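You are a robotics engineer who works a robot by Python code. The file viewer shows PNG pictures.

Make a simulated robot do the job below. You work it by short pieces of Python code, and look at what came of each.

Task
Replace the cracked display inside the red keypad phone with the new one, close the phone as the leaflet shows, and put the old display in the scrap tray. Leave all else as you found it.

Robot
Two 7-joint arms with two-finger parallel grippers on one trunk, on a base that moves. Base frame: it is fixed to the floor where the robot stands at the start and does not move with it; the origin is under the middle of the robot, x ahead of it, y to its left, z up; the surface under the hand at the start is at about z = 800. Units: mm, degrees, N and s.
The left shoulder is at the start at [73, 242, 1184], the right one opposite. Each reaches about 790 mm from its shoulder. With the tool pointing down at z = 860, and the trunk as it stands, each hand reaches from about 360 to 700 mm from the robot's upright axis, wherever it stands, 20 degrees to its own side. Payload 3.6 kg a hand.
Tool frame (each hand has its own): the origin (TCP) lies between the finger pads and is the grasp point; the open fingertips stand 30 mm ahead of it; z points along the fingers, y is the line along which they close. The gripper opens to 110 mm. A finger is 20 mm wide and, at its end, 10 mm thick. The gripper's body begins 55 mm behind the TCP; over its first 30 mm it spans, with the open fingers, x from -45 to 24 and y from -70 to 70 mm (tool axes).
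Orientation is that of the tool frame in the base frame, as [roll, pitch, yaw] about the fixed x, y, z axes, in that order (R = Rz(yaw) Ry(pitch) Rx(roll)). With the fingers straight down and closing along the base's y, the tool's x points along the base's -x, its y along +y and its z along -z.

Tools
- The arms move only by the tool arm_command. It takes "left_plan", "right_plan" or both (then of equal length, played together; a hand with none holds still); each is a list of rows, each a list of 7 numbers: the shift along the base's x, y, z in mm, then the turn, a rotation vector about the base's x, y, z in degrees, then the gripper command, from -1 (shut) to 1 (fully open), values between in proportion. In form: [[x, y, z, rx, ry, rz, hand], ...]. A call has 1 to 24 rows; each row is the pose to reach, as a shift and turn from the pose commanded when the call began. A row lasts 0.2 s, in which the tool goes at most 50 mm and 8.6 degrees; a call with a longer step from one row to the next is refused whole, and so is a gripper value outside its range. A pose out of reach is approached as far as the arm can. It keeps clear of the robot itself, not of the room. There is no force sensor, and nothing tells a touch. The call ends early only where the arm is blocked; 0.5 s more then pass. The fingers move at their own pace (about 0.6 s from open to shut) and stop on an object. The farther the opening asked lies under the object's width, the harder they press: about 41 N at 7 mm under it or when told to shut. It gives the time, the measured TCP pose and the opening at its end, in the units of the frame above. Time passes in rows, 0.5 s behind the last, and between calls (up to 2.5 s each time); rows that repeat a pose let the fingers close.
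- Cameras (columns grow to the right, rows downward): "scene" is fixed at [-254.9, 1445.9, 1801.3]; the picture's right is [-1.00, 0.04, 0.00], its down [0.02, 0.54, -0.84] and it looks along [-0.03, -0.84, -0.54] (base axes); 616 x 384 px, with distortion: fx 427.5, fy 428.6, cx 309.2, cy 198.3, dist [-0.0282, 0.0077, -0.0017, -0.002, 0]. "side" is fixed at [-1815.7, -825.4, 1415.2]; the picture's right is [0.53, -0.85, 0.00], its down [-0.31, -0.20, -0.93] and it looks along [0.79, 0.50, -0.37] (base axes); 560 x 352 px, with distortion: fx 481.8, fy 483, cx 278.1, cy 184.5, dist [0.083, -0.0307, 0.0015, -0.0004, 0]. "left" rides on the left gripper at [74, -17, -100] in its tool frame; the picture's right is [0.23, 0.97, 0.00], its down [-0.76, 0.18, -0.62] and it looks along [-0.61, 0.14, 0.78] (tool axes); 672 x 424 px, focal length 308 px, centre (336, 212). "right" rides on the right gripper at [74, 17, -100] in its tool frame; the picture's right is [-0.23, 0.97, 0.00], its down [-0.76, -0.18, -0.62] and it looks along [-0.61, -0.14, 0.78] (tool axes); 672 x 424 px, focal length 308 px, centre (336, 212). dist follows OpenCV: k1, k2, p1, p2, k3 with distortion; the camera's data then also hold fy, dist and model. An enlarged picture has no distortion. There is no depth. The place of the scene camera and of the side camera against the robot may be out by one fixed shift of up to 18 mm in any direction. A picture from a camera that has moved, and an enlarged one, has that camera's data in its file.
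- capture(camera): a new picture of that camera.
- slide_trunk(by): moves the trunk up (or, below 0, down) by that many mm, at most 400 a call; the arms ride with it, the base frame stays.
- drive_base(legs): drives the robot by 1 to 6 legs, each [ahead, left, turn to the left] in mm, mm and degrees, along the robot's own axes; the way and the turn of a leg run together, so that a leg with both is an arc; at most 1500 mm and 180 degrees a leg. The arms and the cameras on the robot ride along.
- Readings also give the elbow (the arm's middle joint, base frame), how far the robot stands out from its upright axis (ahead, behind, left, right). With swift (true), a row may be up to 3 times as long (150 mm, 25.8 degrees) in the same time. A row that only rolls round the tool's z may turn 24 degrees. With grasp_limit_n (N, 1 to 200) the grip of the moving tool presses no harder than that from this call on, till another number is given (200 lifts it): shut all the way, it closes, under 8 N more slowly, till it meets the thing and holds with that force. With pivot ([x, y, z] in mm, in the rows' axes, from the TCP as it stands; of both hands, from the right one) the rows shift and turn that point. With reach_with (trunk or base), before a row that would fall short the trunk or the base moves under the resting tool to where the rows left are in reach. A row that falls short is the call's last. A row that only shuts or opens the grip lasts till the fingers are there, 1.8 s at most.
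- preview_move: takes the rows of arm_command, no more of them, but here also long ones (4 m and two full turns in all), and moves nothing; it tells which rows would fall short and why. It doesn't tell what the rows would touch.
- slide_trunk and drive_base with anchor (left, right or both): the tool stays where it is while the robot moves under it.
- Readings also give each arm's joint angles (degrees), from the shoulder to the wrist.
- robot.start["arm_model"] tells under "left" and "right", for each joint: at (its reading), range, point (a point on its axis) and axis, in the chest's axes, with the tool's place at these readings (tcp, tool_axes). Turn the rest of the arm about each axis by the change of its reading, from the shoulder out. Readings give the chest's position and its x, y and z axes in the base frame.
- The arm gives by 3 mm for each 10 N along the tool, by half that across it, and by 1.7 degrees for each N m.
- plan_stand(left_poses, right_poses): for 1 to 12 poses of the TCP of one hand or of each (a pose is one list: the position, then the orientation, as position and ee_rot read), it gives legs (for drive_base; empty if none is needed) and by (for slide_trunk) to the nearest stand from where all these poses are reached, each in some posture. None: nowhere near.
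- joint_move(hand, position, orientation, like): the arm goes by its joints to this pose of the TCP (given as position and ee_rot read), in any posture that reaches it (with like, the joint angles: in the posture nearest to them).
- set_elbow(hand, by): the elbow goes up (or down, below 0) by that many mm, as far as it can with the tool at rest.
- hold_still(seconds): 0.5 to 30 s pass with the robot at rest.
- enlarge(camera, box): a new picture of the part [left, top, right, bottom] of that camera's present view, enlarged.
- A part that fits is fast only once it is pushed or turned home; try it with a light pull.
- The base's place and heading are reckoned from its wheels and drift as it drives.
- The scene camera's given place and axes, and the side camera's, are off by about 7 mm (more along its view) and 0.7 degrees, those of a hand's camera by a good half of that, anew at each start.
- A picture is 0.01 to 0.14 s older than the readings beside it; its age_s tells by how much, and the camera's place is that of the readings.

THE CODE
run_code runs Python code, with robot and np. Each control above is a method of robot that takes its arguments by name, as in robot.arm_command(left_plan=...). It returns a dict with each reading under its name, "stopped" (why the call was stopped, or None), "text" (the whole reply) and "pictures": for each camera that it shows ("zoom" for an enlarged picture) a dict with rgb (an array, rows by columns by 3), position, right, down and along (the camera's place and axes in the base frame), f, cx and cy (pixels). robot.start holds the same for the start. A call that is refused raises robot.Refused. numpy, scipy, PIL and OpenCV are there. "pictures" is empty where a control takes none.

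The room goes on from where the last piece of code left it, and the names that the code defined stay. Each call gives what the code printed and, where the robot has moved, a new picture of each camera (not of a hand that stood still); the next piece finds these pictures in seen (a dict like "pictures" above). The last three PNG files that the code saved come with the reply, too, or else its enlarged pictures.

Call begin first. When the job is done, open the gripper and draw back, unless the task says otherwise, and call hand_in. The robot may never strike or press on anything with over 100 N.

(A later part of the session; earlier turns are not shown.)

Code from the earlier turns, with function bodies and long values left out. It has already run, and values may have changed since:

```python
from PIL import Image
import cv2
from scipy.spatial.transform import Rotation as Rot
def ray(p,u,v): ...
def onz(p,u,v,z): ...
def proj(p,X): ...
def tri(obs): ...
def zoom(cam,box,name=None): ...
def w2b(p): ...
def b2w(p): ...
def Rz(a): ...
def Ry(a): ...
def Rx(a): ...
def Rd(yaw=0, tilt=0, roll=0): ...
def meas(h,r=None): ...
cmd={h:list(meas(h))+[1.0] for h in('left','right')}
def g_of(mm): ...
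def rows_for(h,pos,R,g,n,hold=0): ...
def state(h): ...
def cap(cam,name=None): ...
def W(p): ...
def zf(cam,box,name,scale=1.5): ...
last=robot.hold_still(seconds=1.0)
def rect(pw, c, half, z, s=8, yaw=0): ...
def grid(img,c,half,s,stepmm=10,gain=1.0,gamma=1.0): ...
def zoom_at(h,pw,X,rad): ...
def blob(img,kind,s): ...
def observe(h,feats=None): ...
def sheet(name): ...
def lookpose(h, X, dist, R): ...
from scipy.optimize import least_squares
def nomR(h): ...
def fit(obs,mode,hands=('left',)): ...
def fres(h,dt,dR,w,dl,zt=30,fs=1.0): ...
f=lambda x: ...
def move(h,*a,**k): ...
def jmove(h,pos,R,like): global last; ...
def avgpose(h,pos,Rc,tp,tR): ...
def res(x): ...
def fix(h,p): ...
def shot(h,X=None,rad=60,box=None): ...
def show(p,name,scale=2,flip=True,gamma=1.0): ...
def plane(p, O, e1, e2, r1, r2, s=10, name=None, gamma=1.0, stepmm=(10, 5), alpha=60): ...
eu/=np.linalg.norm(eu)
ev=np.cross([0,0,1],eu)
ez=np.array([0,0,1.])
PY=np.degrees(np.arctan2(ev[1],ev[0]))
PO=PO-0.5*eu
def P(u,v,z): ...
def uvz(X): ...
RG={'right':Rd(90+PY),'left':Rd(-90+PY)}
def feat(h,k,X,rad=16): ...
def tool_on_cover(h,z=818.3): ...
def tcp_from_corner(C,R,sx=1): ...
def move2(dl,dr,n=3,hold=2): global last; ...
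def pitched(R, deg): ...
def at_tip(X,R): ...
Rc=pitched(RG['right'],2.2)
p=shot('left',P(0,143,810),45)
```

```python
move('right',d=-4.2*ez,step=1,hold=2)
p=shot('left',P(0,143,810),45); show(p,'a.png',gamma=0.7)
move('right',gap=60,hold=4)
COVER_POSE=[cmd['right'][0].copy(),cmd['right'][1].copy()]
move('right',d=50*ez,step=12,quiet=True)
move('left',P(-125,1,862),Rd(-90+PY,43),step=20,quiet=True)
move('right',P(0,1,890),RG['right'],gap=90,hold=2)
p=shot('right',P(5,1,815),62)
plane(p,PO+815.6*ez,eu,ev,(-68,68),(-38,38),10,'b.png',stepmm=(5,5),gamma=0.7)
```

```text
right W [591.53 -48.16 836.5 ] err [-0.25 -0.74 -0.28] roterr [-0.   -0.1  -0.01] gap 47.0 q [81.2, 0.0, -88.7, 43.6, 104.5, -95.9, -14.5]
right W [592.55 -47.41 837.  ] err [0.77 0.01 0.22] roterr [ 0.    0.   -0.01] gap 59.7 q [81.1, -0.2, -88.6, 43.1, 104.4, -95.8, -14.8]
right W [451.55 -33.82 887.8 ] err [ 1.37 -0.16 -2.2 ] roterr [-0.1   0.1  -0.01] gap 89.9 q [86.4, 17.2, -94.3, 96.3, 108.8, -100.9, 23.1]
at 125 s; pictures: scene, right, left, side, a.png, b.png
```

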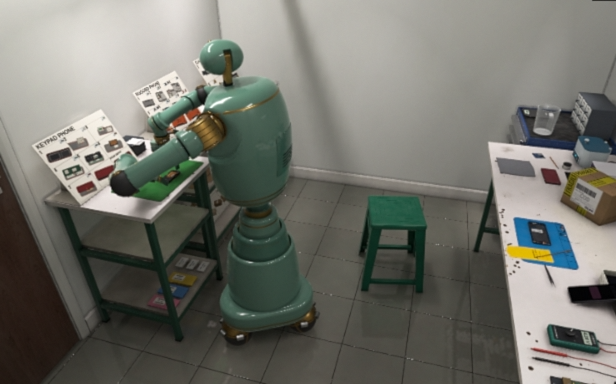

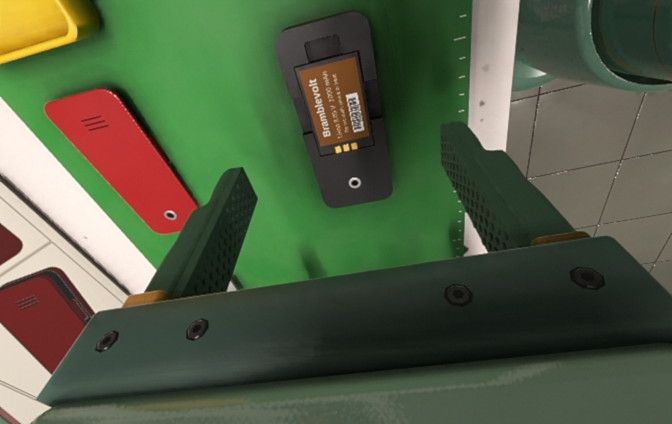

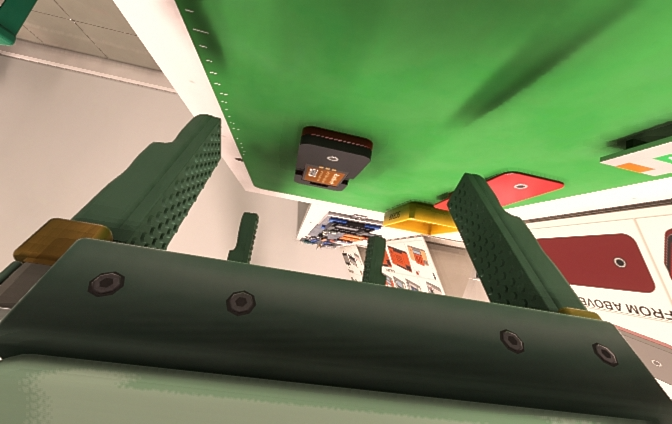

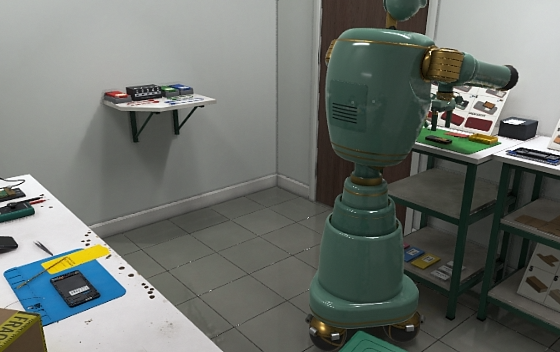

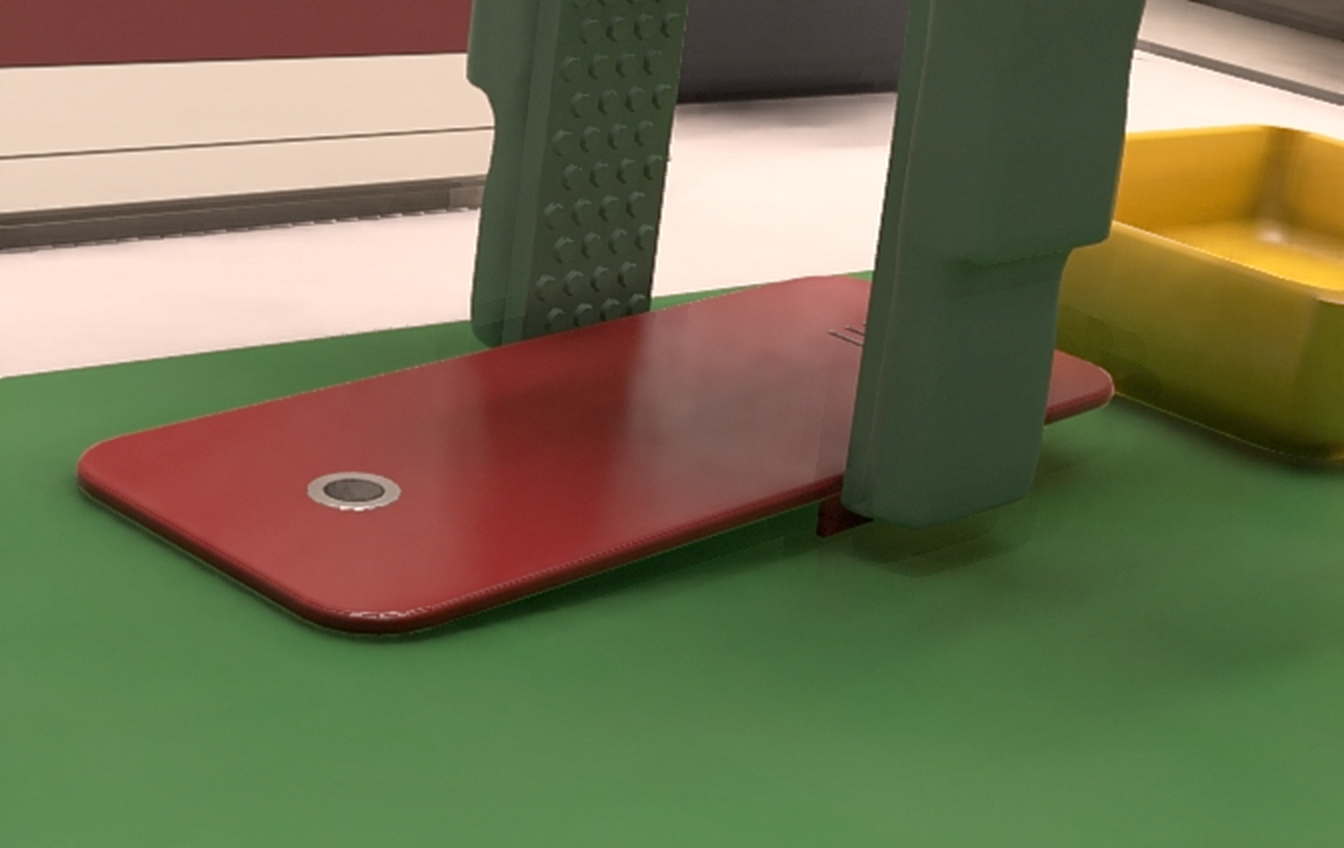

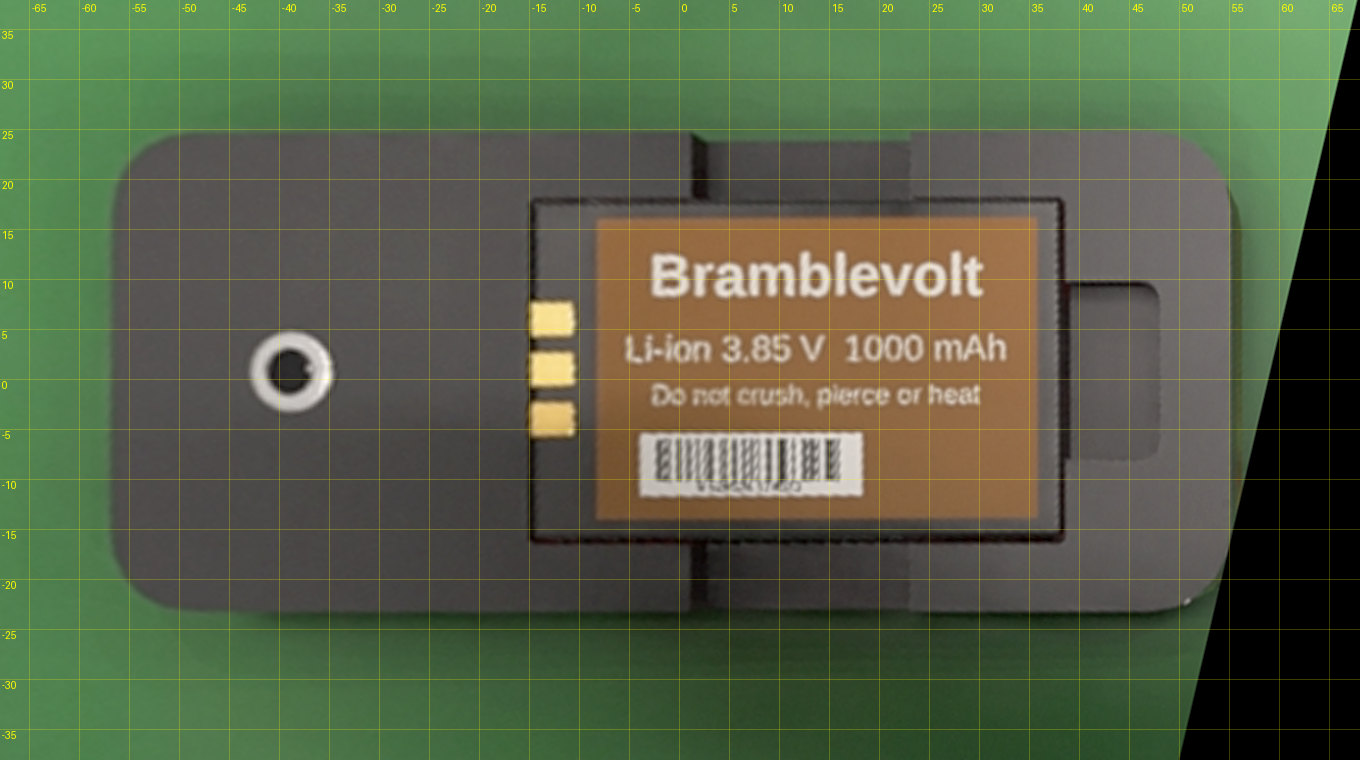

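```python
BU=np.stack([eu,ev,ez],1)
def seg(a,b,d=1.0):
    a=np.array(a,float);b=np.array(b,float);n=max(2,int(np.linalg.norm(b-a)/d)); t=(b-a)/np.linalg.norm(b-a)
    return [(a+(b-a)*(i+.5)/n,t) for i in range(n)]
def rrect(u0,u1,hw,z,r=0,sides='LRFB',skip=None,m=0.8):
    E=[]; k=r+m
    if 'L' in sides: E+=seg((u0,-hw+k,z),(u0,hw-k,z),.7)
    if 'R' in sides: E+=seg((u1,-hw+k,z),(u1,hw-k,z),.7)
    if 'F' in sides: E+=seg((u0+k,-hw,z),(u1-k,-hw,z))
    if 'B' in sides: E+=seg((u0+k,hw,z),(u1-k,hw,z))
    if skip: E=[e for e in E if not(skip[0]<e[0][0]<skip[1] and abs(e[1][0])>.5)]
    return E
def circ(u,v,z,r,n=32): return [(np.array([u+r*np.cos(a),v+r*np.sin(a),z]),np.array([-np.sin(a),np.cos(a),0])) for a in np.linspace(0,2*np.pi,n,endpoint=False)]
def poseR(x): return BU@Rz(x[3])@Ry(-x[4])@Rx(x[5])
def poseX(x,M): return P(x[0],x[1],x[2])+M@poseR(x).T
def projN(p,X):
    d=X-p['position']; w=d@p['along']
    return np.stack([p['cx']+p['f']*(d@p['right'])/w,p['cy']+p['f']*(d@p['down'])/w],-1),w
def efit(views,x0,free=(0,1,2,3),rng=(2.0,1.0,0.5),name=None,verbose=True,minstr=2.0):
    # views: list of (picture, edges); x=(u,v,z,yaw,pitch,roll) in the phone frame
    x=np.array(list(x0)+[0]*(6-len(x0)),float); free=list(free)
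    labs=[cv2.GaussianBlur(cv2.cvtColor((p['rgb']/255.).astype(np.float32),cv2.COLOR_RGB2Lab),(0,0),1.0) for p,_ in views]
    for r in rng:
        D=[]
        for (p,E),lab in zip(views,labs):
            M=np.array([e[0] for e in E]);T=np.array([e[1] for e in E])
            a,w=projN(p,poseX(x,M)); b,_=projN(p,poseX(x,M+.1*T)); t=b-a; t/=np.linalg.norm(t,axis=1)[:,None]; n=np.stack([-t[:,1],t[:,0]],1)
            sc=p['f']/w; ss=np.linspace(-r,r,41)
            Q=a[:,None,:]+n[:,None,:]*(ss[None,:]*sc[:,None])[...,None]
            def sm(o):
                acc=0
                for k in(-1.5,0,1.5):
                    q=(Q+n[:,None,:]*o+t[:,None,:]*k-.5).astype(np.float32); acc=acc+cv2.remap(lab,q[...,0],q[...,1],cv2.INTER_LINEAR,borderMode=cv2.BORDER_REPLICATE)
                return acc/3
            G=np.linalg.norm(sm(1.)-sm(-1.),axis=-1); j=G.argmax(1); st=G.max(1)
            ok=(j>0)&(j<40)&(st>minstr)&(a[:,0]>3)&(a[:,0]<669)&(a[:,1]>3)&(a[:,1]<421)
            D.append((p,M[ok],n[ok],Q[np.arange(len(j)),j][ok],sc[ok],len(M)))
        def res(y):
            xx=x.copy(); xx[free]=y
            return np.concatenate([((projN(p,poseX(xx,M))[0]-q)*n).sum(1)/sc for p,M,n,q,sc,_ in D])
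        s=least_squares(res,x[free],loss='cauchy',f_scale=0.12); x[free]=s.x
    if verbose: print('fit',x,'n',len(s.fun),'/',sum(d[5] for d in D),'inl',int((abs(s.fun)<.2).sum()),'med',round(float(np.median(abs(s.fun))),3))
    if name:
        ims=[]
        for (p,E),d in zip(views,D):
            k=2 if len(views)==1 else 1.4
            im=cv2.resize(((p['rgb']/255.)**.7*255).astype(np.uint8),None,fx=k,fy=k,interpolation=cv2.INTER_CUBIC)
            for q in projN(p,poseX(x,np.array([e[0] for e in E])))[0]: cv2.circle(im,(int(q[0]*k),int(q[1]*k)),1,(0,255,255),-1)
            ims.append(im[::-1,::-1])
        Image.fromarray(np.vstack(ims)).save(name)
    return x
def tip_in(p,x):
    R=poseR(x); tip=p['tp']+30*p['tR'][:,2]; t=R.T@(tip-P(*x[:3])); Rt=R.T@p['tR']
    sg=1 if Rt[0,0]>0 else -1
    out=np.array([*t,np.degrees(np.arctan2(sg*Rt[1,0],sg*Rt[0,0])),np.degrees(np.arcsin(Rt[0,2])),np.degrees(np.arcsin(Rt[1,2]))])
    return out
FRAME=rrect(-56,56,24,0,8,'LFB',skip=(0,26))+circ(-38,0,0.1,4.1)
LABEL=rrect(-19.7,24.2,15,0,0)   # battery label about the battery's centre
xf=efit([(p,FRAME)],[-1,.8,815.6,0],name='a.png')
xb=efit([(p,LABEL)],[11.5,1,815.6,0])
print(tip_in(p,xf))
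```

```text
fit [ -0.78   0.83 815.77   0.1    0.     0.  ] n 211 / 211 inl 201 med 0.045
fit [ 11.64   1.11 816.13   0.18   0.     0.  ] n 164 / 164 inl 164 med 0.025
[ 1.61  0.92 43.27 -0.25  0.12 -0.11]
at 125 s; pictures: a.png
```

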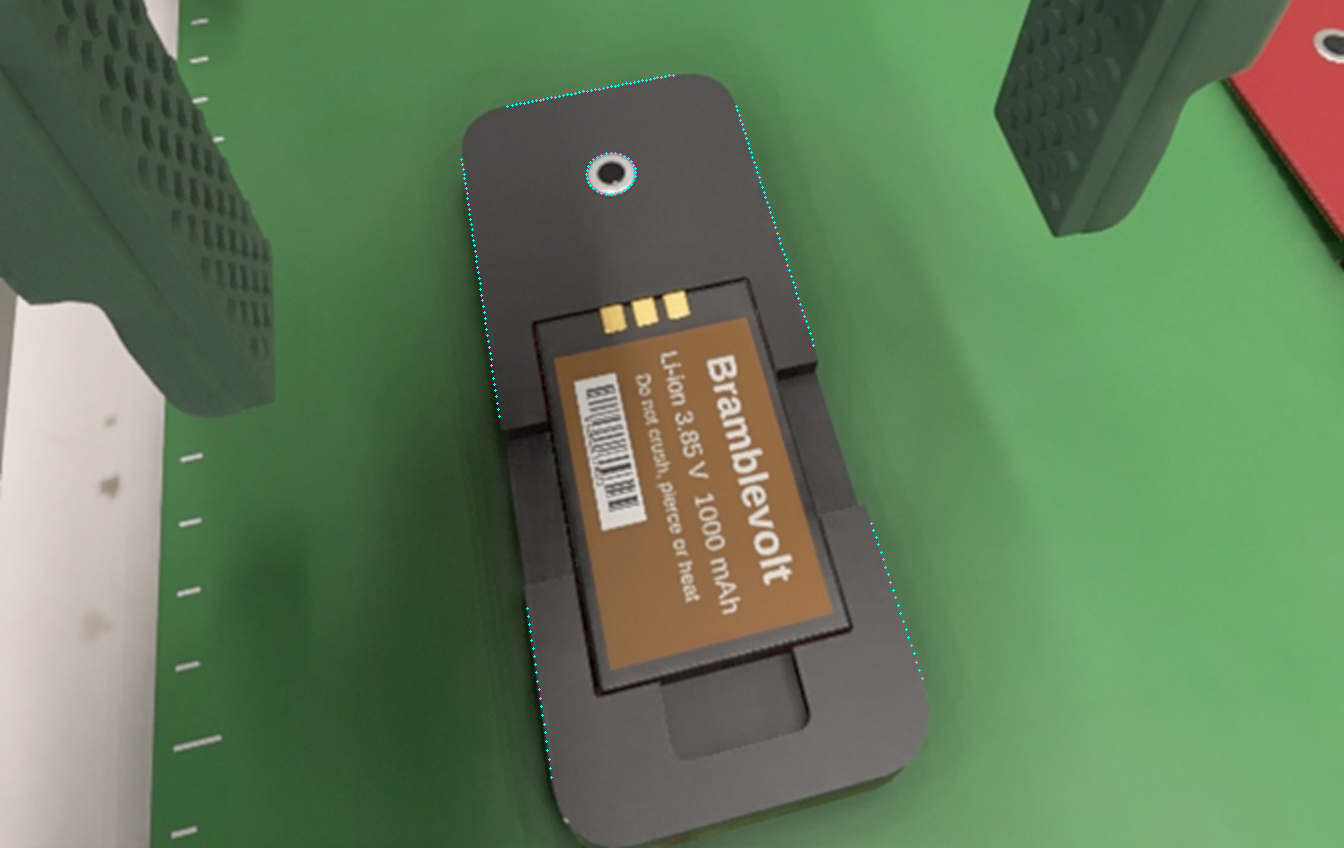

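```python
def servo(h,E,x,target,yaw=0.0,rad=60,tol=0.25,n=4,look=None,axes=(0,1,2),name=None,free=(0,1,2,3)):
    # bring the fingertip centre to `target` in the part's frame
    for i in range(n+1):
        p=shot(h,P(*x[:3]) if look is None else P(*look),rad)
        xx=efit([(p,E)],x,verbose=False,name=name,free=free); t=tip_in(p,xx)
        e=np.array(target,float)-t[:3]; m=np.zeros(3); m[list(axes)]=1; e*=m; ey=yaw-t[3]
        print('  part',xx[:4],'tip',t)
        if (np.abs(e).max()<tol and abs(ey)<0.2) or i==n: return xx,t,p
        if np.abs(e).max()>6: print('too far'); return xx,t,p
        move(h,R=Rz(ey if abs(ey)>0.12 else 0)@cmd[h][1],d=poseR(xx)@e,hold=2,step=3,quiet=True)
FRAME2=rrect(-56,56,24,0,8,'L')+seg((30,24,0),(47,24,0),.5)+seg((30,-24,0),(47,-24,0),.5)+circ(-38,0,0.1,4.1)+[(e[0]+[12.45,0.2,0.3],e[1]) for e in rrect(-19.7,24.2,15,0,0,'LR')]
move('right',P(12.2,0.6,850),gap=41,hold=2,step=10)
xf,t,p=servo('right',FRAME2,xf,(13.0,0.2,3.0),name='a.png')
```

```text
right W [449.91 -45.92 850.1 ] err [ 0.55 -0.08  0.1 ] roterr [-0.09  0.2  -0.01] gap 41.1 q [81.7, 18.4, -95.2, 94.8, 103.0, -97.7, 19.8]
  part [ -0.74   1.07 815.64  -0.02] tip [12.93 -0.15  4.78 -0.08  0.1  -0.17]
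  part [ -0.07  -0.23 815.96   0.1 ] tip [12.21  0.19  2.73 -0.16  0.12 -0.14]
  part [ -0.21   0.06 816.19   0.07] tip [12.45 -0.07  2.41 -0.14  0.12 -0.15]
  part [ -0.64   1.57 815.42  -0.05] tip [13.68  0.02  2.97  0.26  0.11  0.12]
  part [  0.14   0.9  815.41  -0.08] tip [13.46  0.71  3.08  0.2   0.06  0.09]
at 130 s; pictures: scene, right, side, a.png
```

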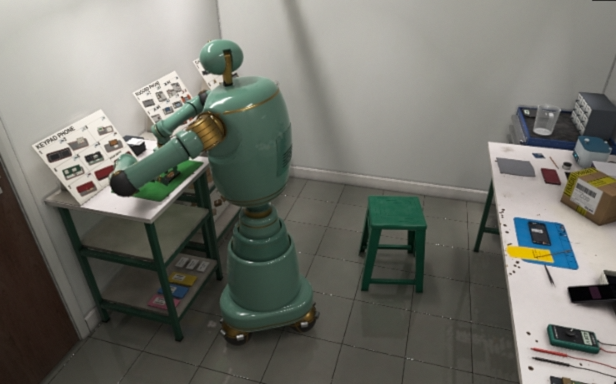

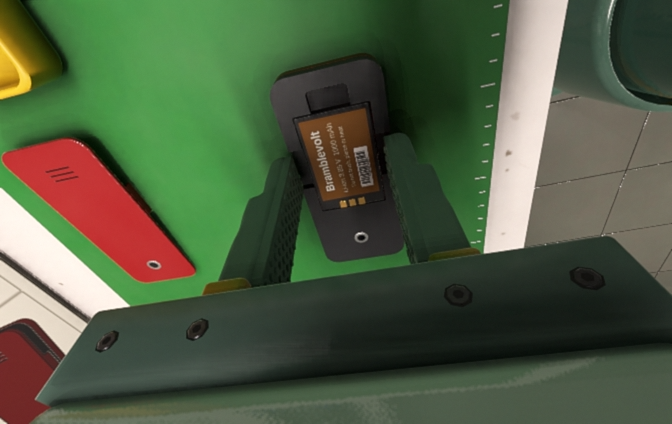

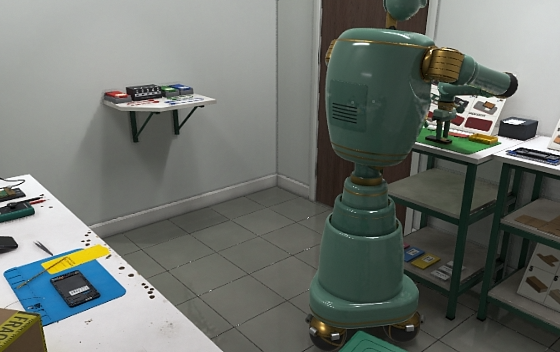

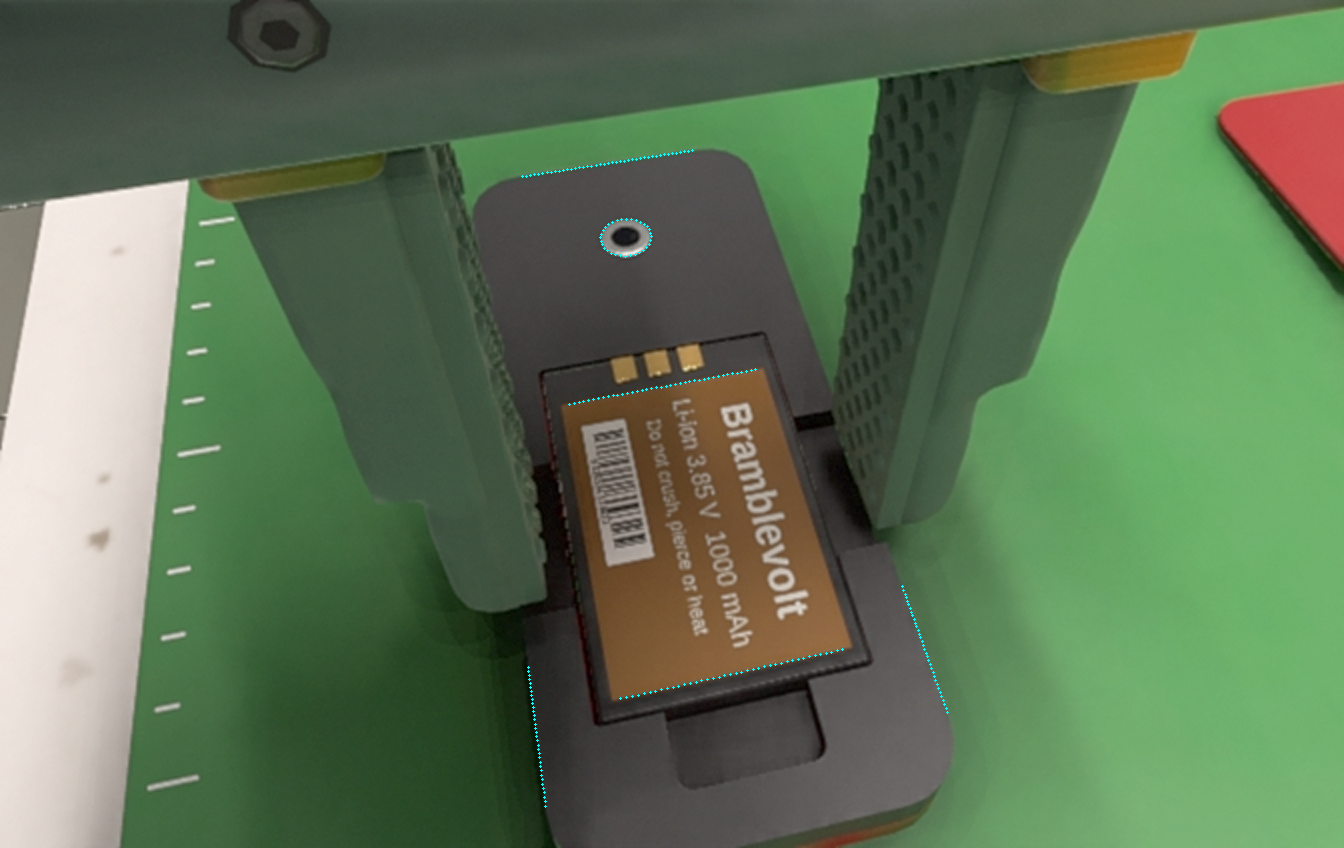

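```python
def check(h,E,x,rad=60,name=None,look=None,free=(0,1,2,3)):
    p=shot(h,P(*x[:3]) if look is None else P(*look),rad); xx=efit([(p,E)],x,verbose=False,name=name,free=free); t=tip_in(p,xx); print('  part',xx,'tip',t); return xx,t,p
def descend(h,E,x,target,zs,gain=0.6,yaw=0.,**k):
    xx,t,p=check(h,E,x,**k)
    for z in zs:
        e=np.array([(target[0]-t[0])*gain,(target[1]-t[1])*gain,z-t[2]]); ey=(yaw-t[3])*gain
        if np.abs(e[:2]).max()>4: print('too far'); break
        move(h,R=Rz(ey)@cmd[h][1],d=poseR(xx)@e,hold=2,step=1.5,quiet=True)
        xx,t,p=check(h,E,x,**k)
    return xx,t,p
xf,t,p=descend('right',FRAME2,xf,(13.0,0.2),[1.0,-3.6],name='a.png')
p=shot('left',P(0,0,815),32); show(p,'b.png',gamma=0.7)
```

```text
part [  0.14   0.91 815.41  -0.11   0.     0.  ] tip [13.46  0.71  3.08  0.23  0.06  0.09]
  part [ -0.18   1.65 816.3    0.02   0.     0.  ] tip [12.64  0.4   0.52 -0.32  0.08  0.03]
  part [ -0.46   1.37 815.92   0.04   0.     0.  ] tip [12.53  0.07 -3.04  0.19  0.07 -0.01]
at 132 s; pictures: scene, right, side, a.png, b.png
```

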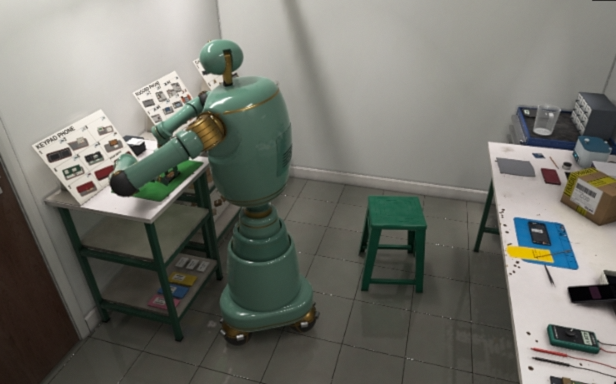

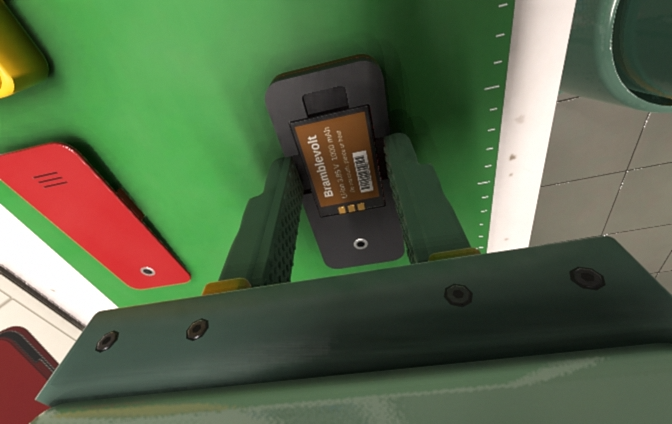

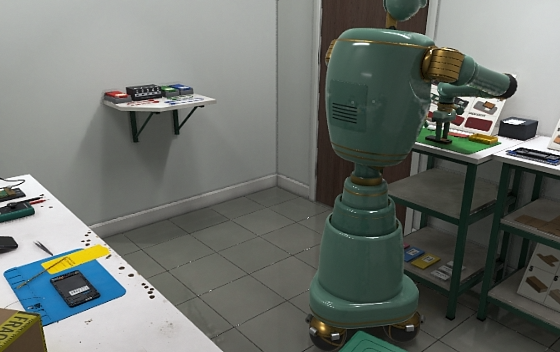

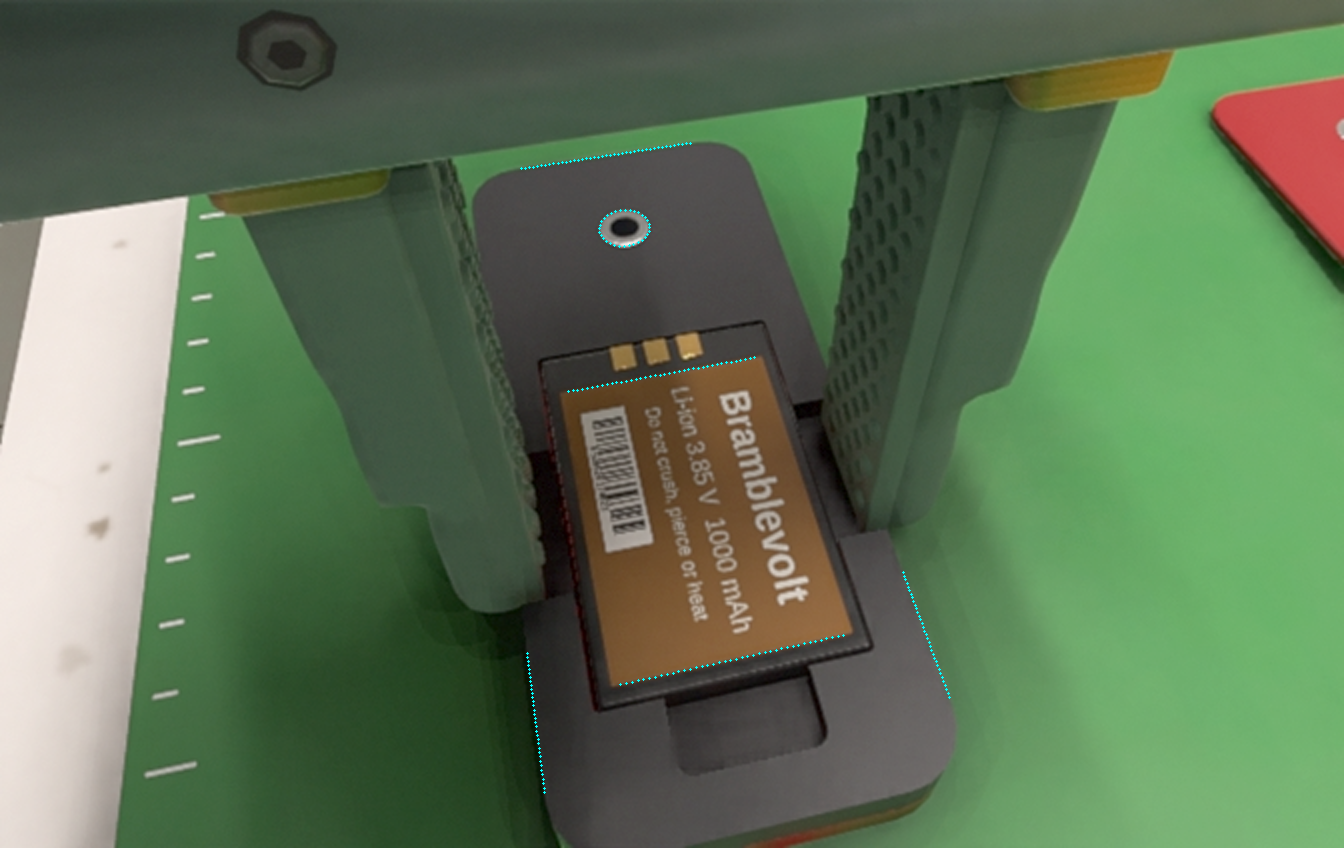

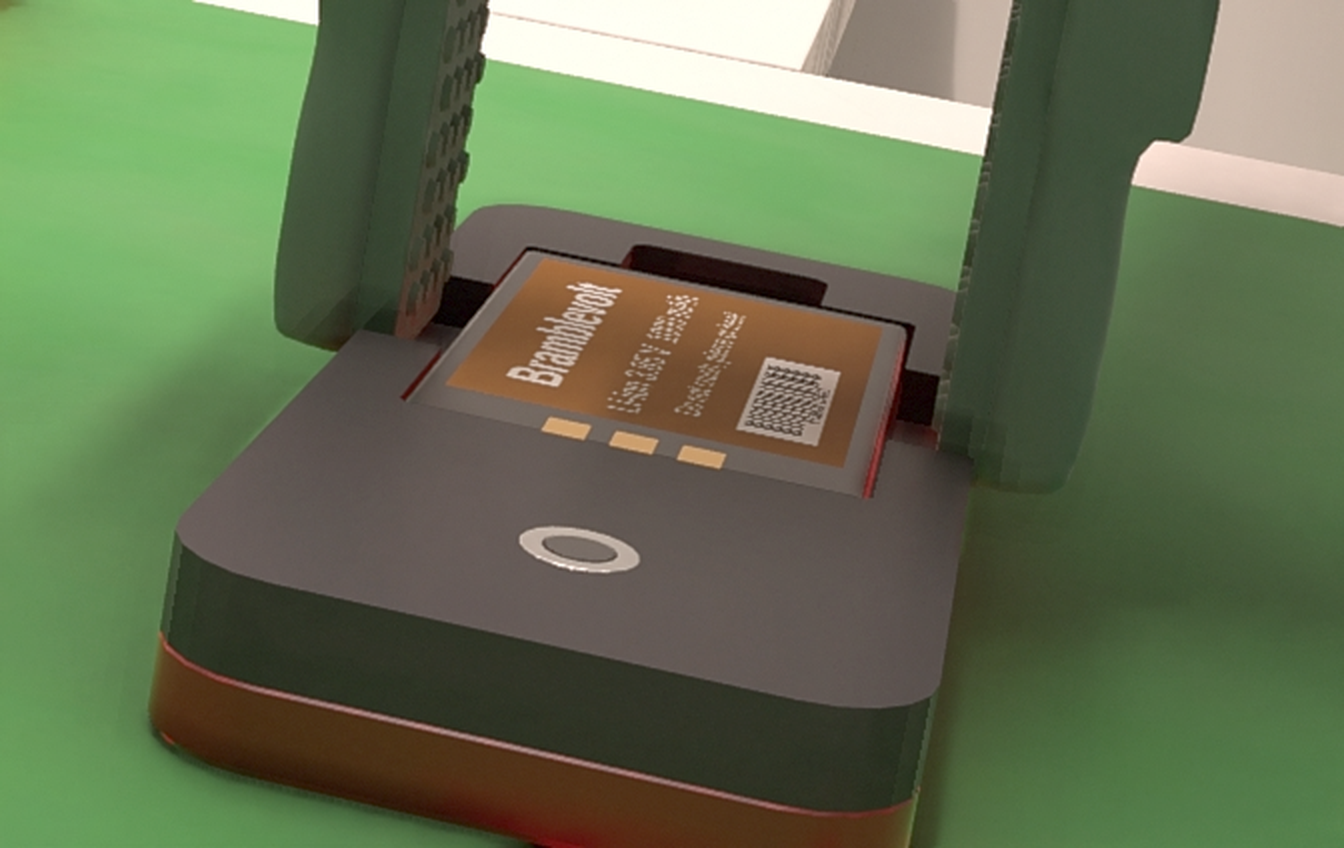

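```python
move('right',d=-0.8*ez+0.2*eu,hold=2,quiet=True); xf,t,p=check('right',FRAME2,xf)
move('right',gap=0,hold=7,grasp_limit_n=12); xf,t,p=check('right',FRAME2,xf); pB0=p
xb=efit([(p,LABEL)],[xf[0]+12.45,xf[1],xf[2]+.3,0]); print('bat',tip_in(p,xb))
move('right',d=4*ez,step=1,hold=2)
p=shot('left',P(0,0,815),32); show(p,'b.png',gamma=0.7)
```

```text
part [ -0.11   0.88 815.97   0.11   0.     0.  ] tip [13.49 -0.01 -4.25  0.13  0.11 -0.02]
right W [449.11 -47.02 841.1 ] err [-0.61 -0.3  -1.01] roterr [-0.1  0.1  0.2] gap 33.2 q [80.6, 18.4, -95.3, 94.2, 101.5, -96.8, 18.7]
  part [  0.21   0.75 815.76   0.13   0.     0.  ] tip [13.32 -0.33 -4.25  0.11  0.11 -0.12]
fit [ 12.61   0.49 815.93   0.2    0.     0.  ] n 164 / 164 inl 164 med 0.024
bat [ 0.93 -0.04 -4.43  0.04  0.11 -0.12]
right W [449.77 -47.43 845.8 ] err [ 0.05 -0.72 -0.31] roterr [-0.1  0.1  0.2] gap 33.2 q [81.2, 18.4, -95.2, 94.5, 102.3, -97.2, 19.1]
at 136 s; pictures: scene, right, side, b.png
```

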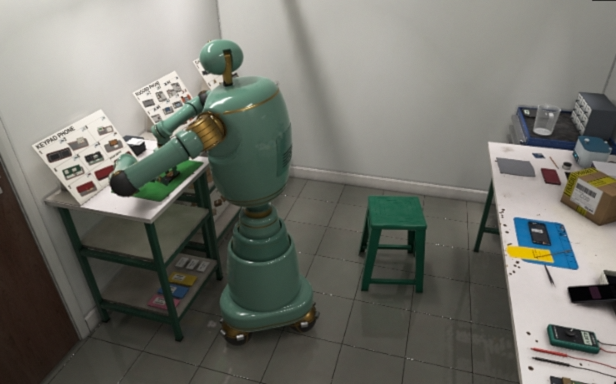

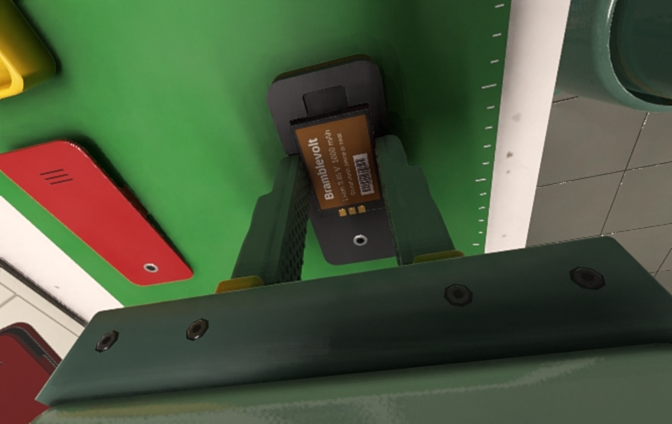

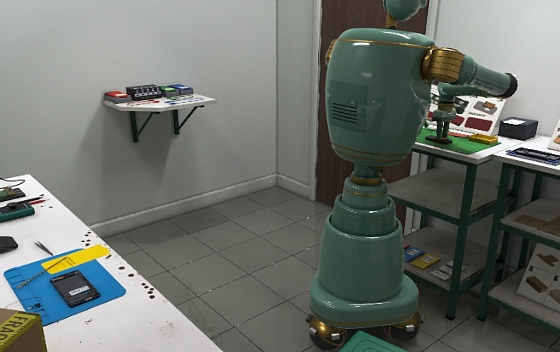

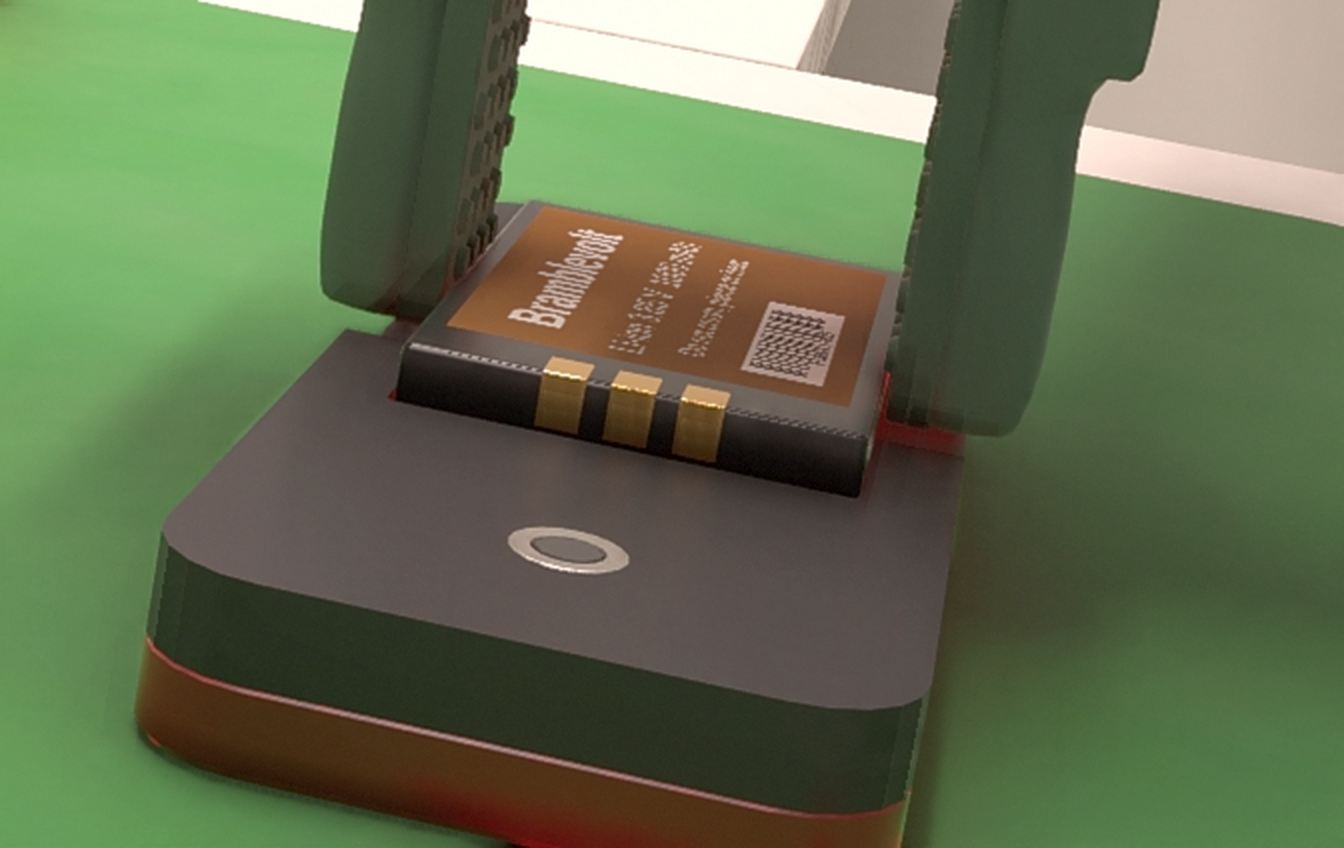

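```python
move('right',d=4*ez,step=1,quiet=True)
move('right',d=25*ez,step=8,hold=1)
p=shot('left',P(0,0,825),40); show(p,'a.png',gamma=0.7)
move('right',P(125,-25,871),step=25,quiet=True)
move('right',P(125,-25,837.5),step=10,hold=2)
zoom('side',[432,128,480,158],'b.png')
p=shot('left',P(125,-25,810),30); show(p,'c.png',gamma=0.7)
```

```text
right W [450.82 -46.78 873.8 ] err [ 1.1  -0.06 -1.31] roterr [-0.1  0.1  0.2] gap 33.2 q [84.6, 18.8, -94.7, 96.7, 106.4, -99.5, 21.1]
right W [ 420.1  -157.39  836.7 ] err [ 0.23  0.3  -0.8 ] roterr [-0.1  0.1  0.2] gap 33.2 q [79.0, 39.0, -95.8, 110.6, 97.6, -94.5, 14.1]
at 141 s; pictures: scene, right, side, a.png, b.png, c.png
```

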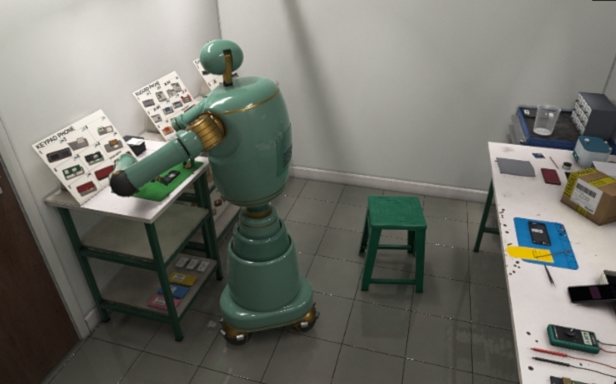

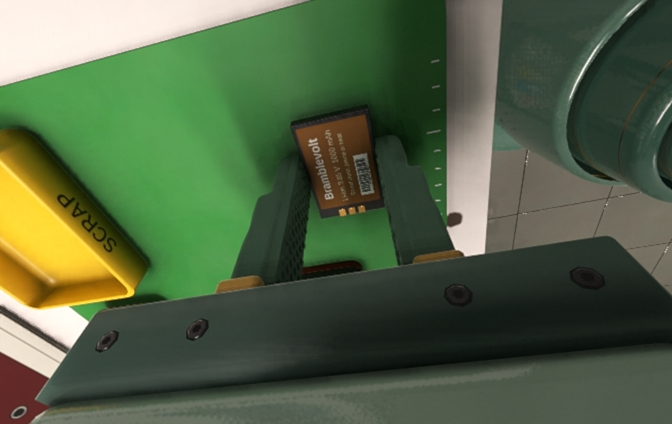

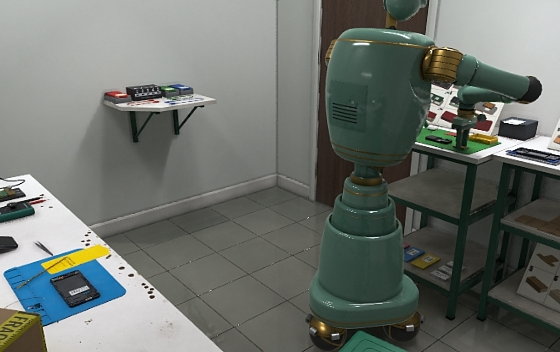

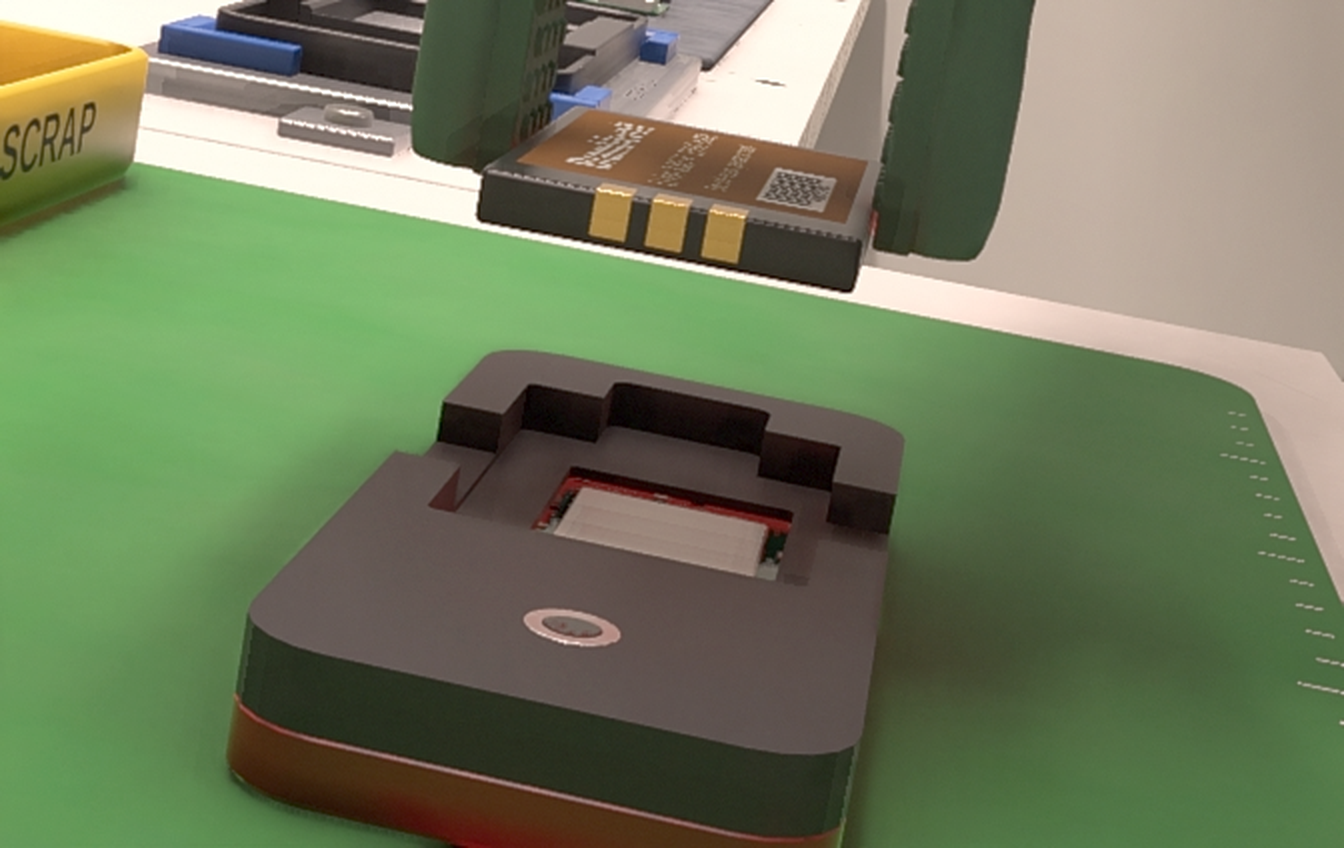

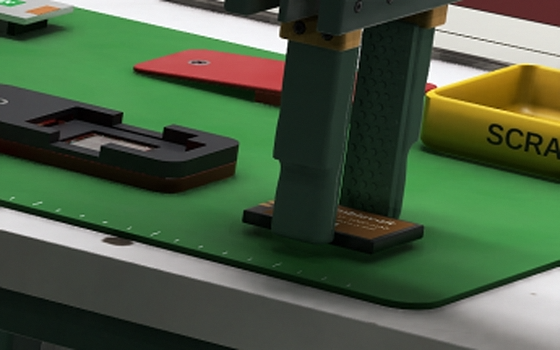

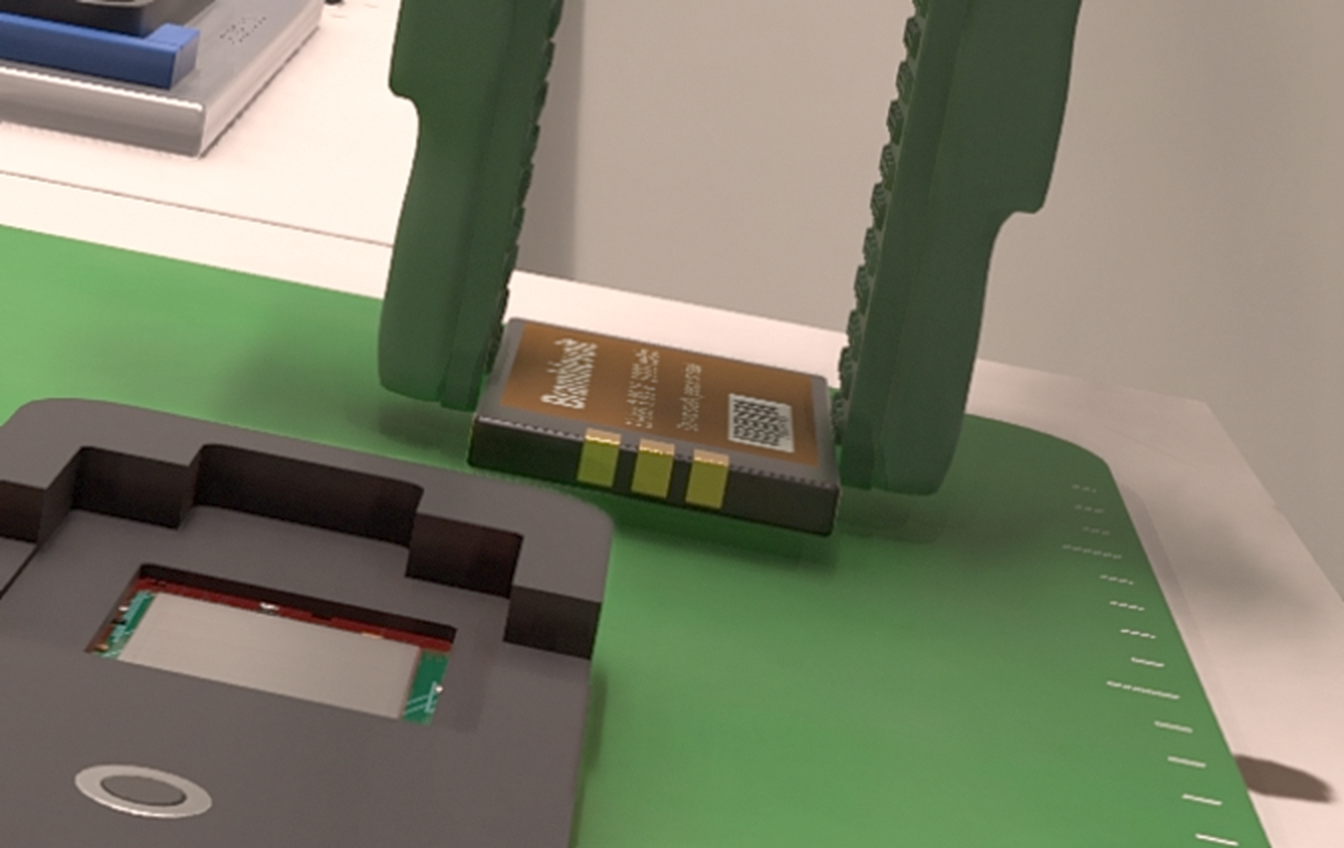

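```python
move('right',d=-2.7*ez,step=1,hold=2)
p=shot('left',P(125,-25,810),30); show(p,'a.png',gamma=0.7)
move('right',gap=46,hold=4)
BAT_POSE=[cmd['right'][0].copy(),cmd['right'][1].copy()]
move('right',d=45*ez,step=12,quiet=True)
move('right',P(-5,1,885),RG['right'],gap=90,hold=2)
p=shot('right',P(5,1,815),62)
xf=efit([(p,FRAME)],xf)
R_=poseR(xf)
plane(p,P(*xf[:3]),R_[:,0],R_[:,1],(-68,68),(-38,38),10,'b.png',stepmm=(5,5),gamma=0.7)
```

```text
right W [ 419.05 -157.09  834.4 ] err [-0.81  0.59 -0.4 ] roterr [-0.1  0.   0.2] gap 33.2 q [78.6, 38.8, -95.9, 110.3, 97.1, -94.2, 14.0]
right W [ 419.02 -157.31  834.4 ] err [-0.84  0.37 -0.4 ] roterr [-0.1  0.1  0.2] gap 46.6 q [78.6, 38.9, -95.9, 110.3, 97.1, -94.2, 14.0]
right W [449.16 -28.39 885.5 ] err [-1.2   0.27  0.5 ] roterr [-0.1   0.1   0.19] gap 90.3 q [86.6, 16.0, -95.1, 95.2, 108.7, -99.8, 22.5]
fit [ -0.47   0.86 815.54   0.22   0.     0.  ] n 211 / 211 inl 194 med 0.031
at 146 s; pictures: scene, right, side, a.png, b.png
```

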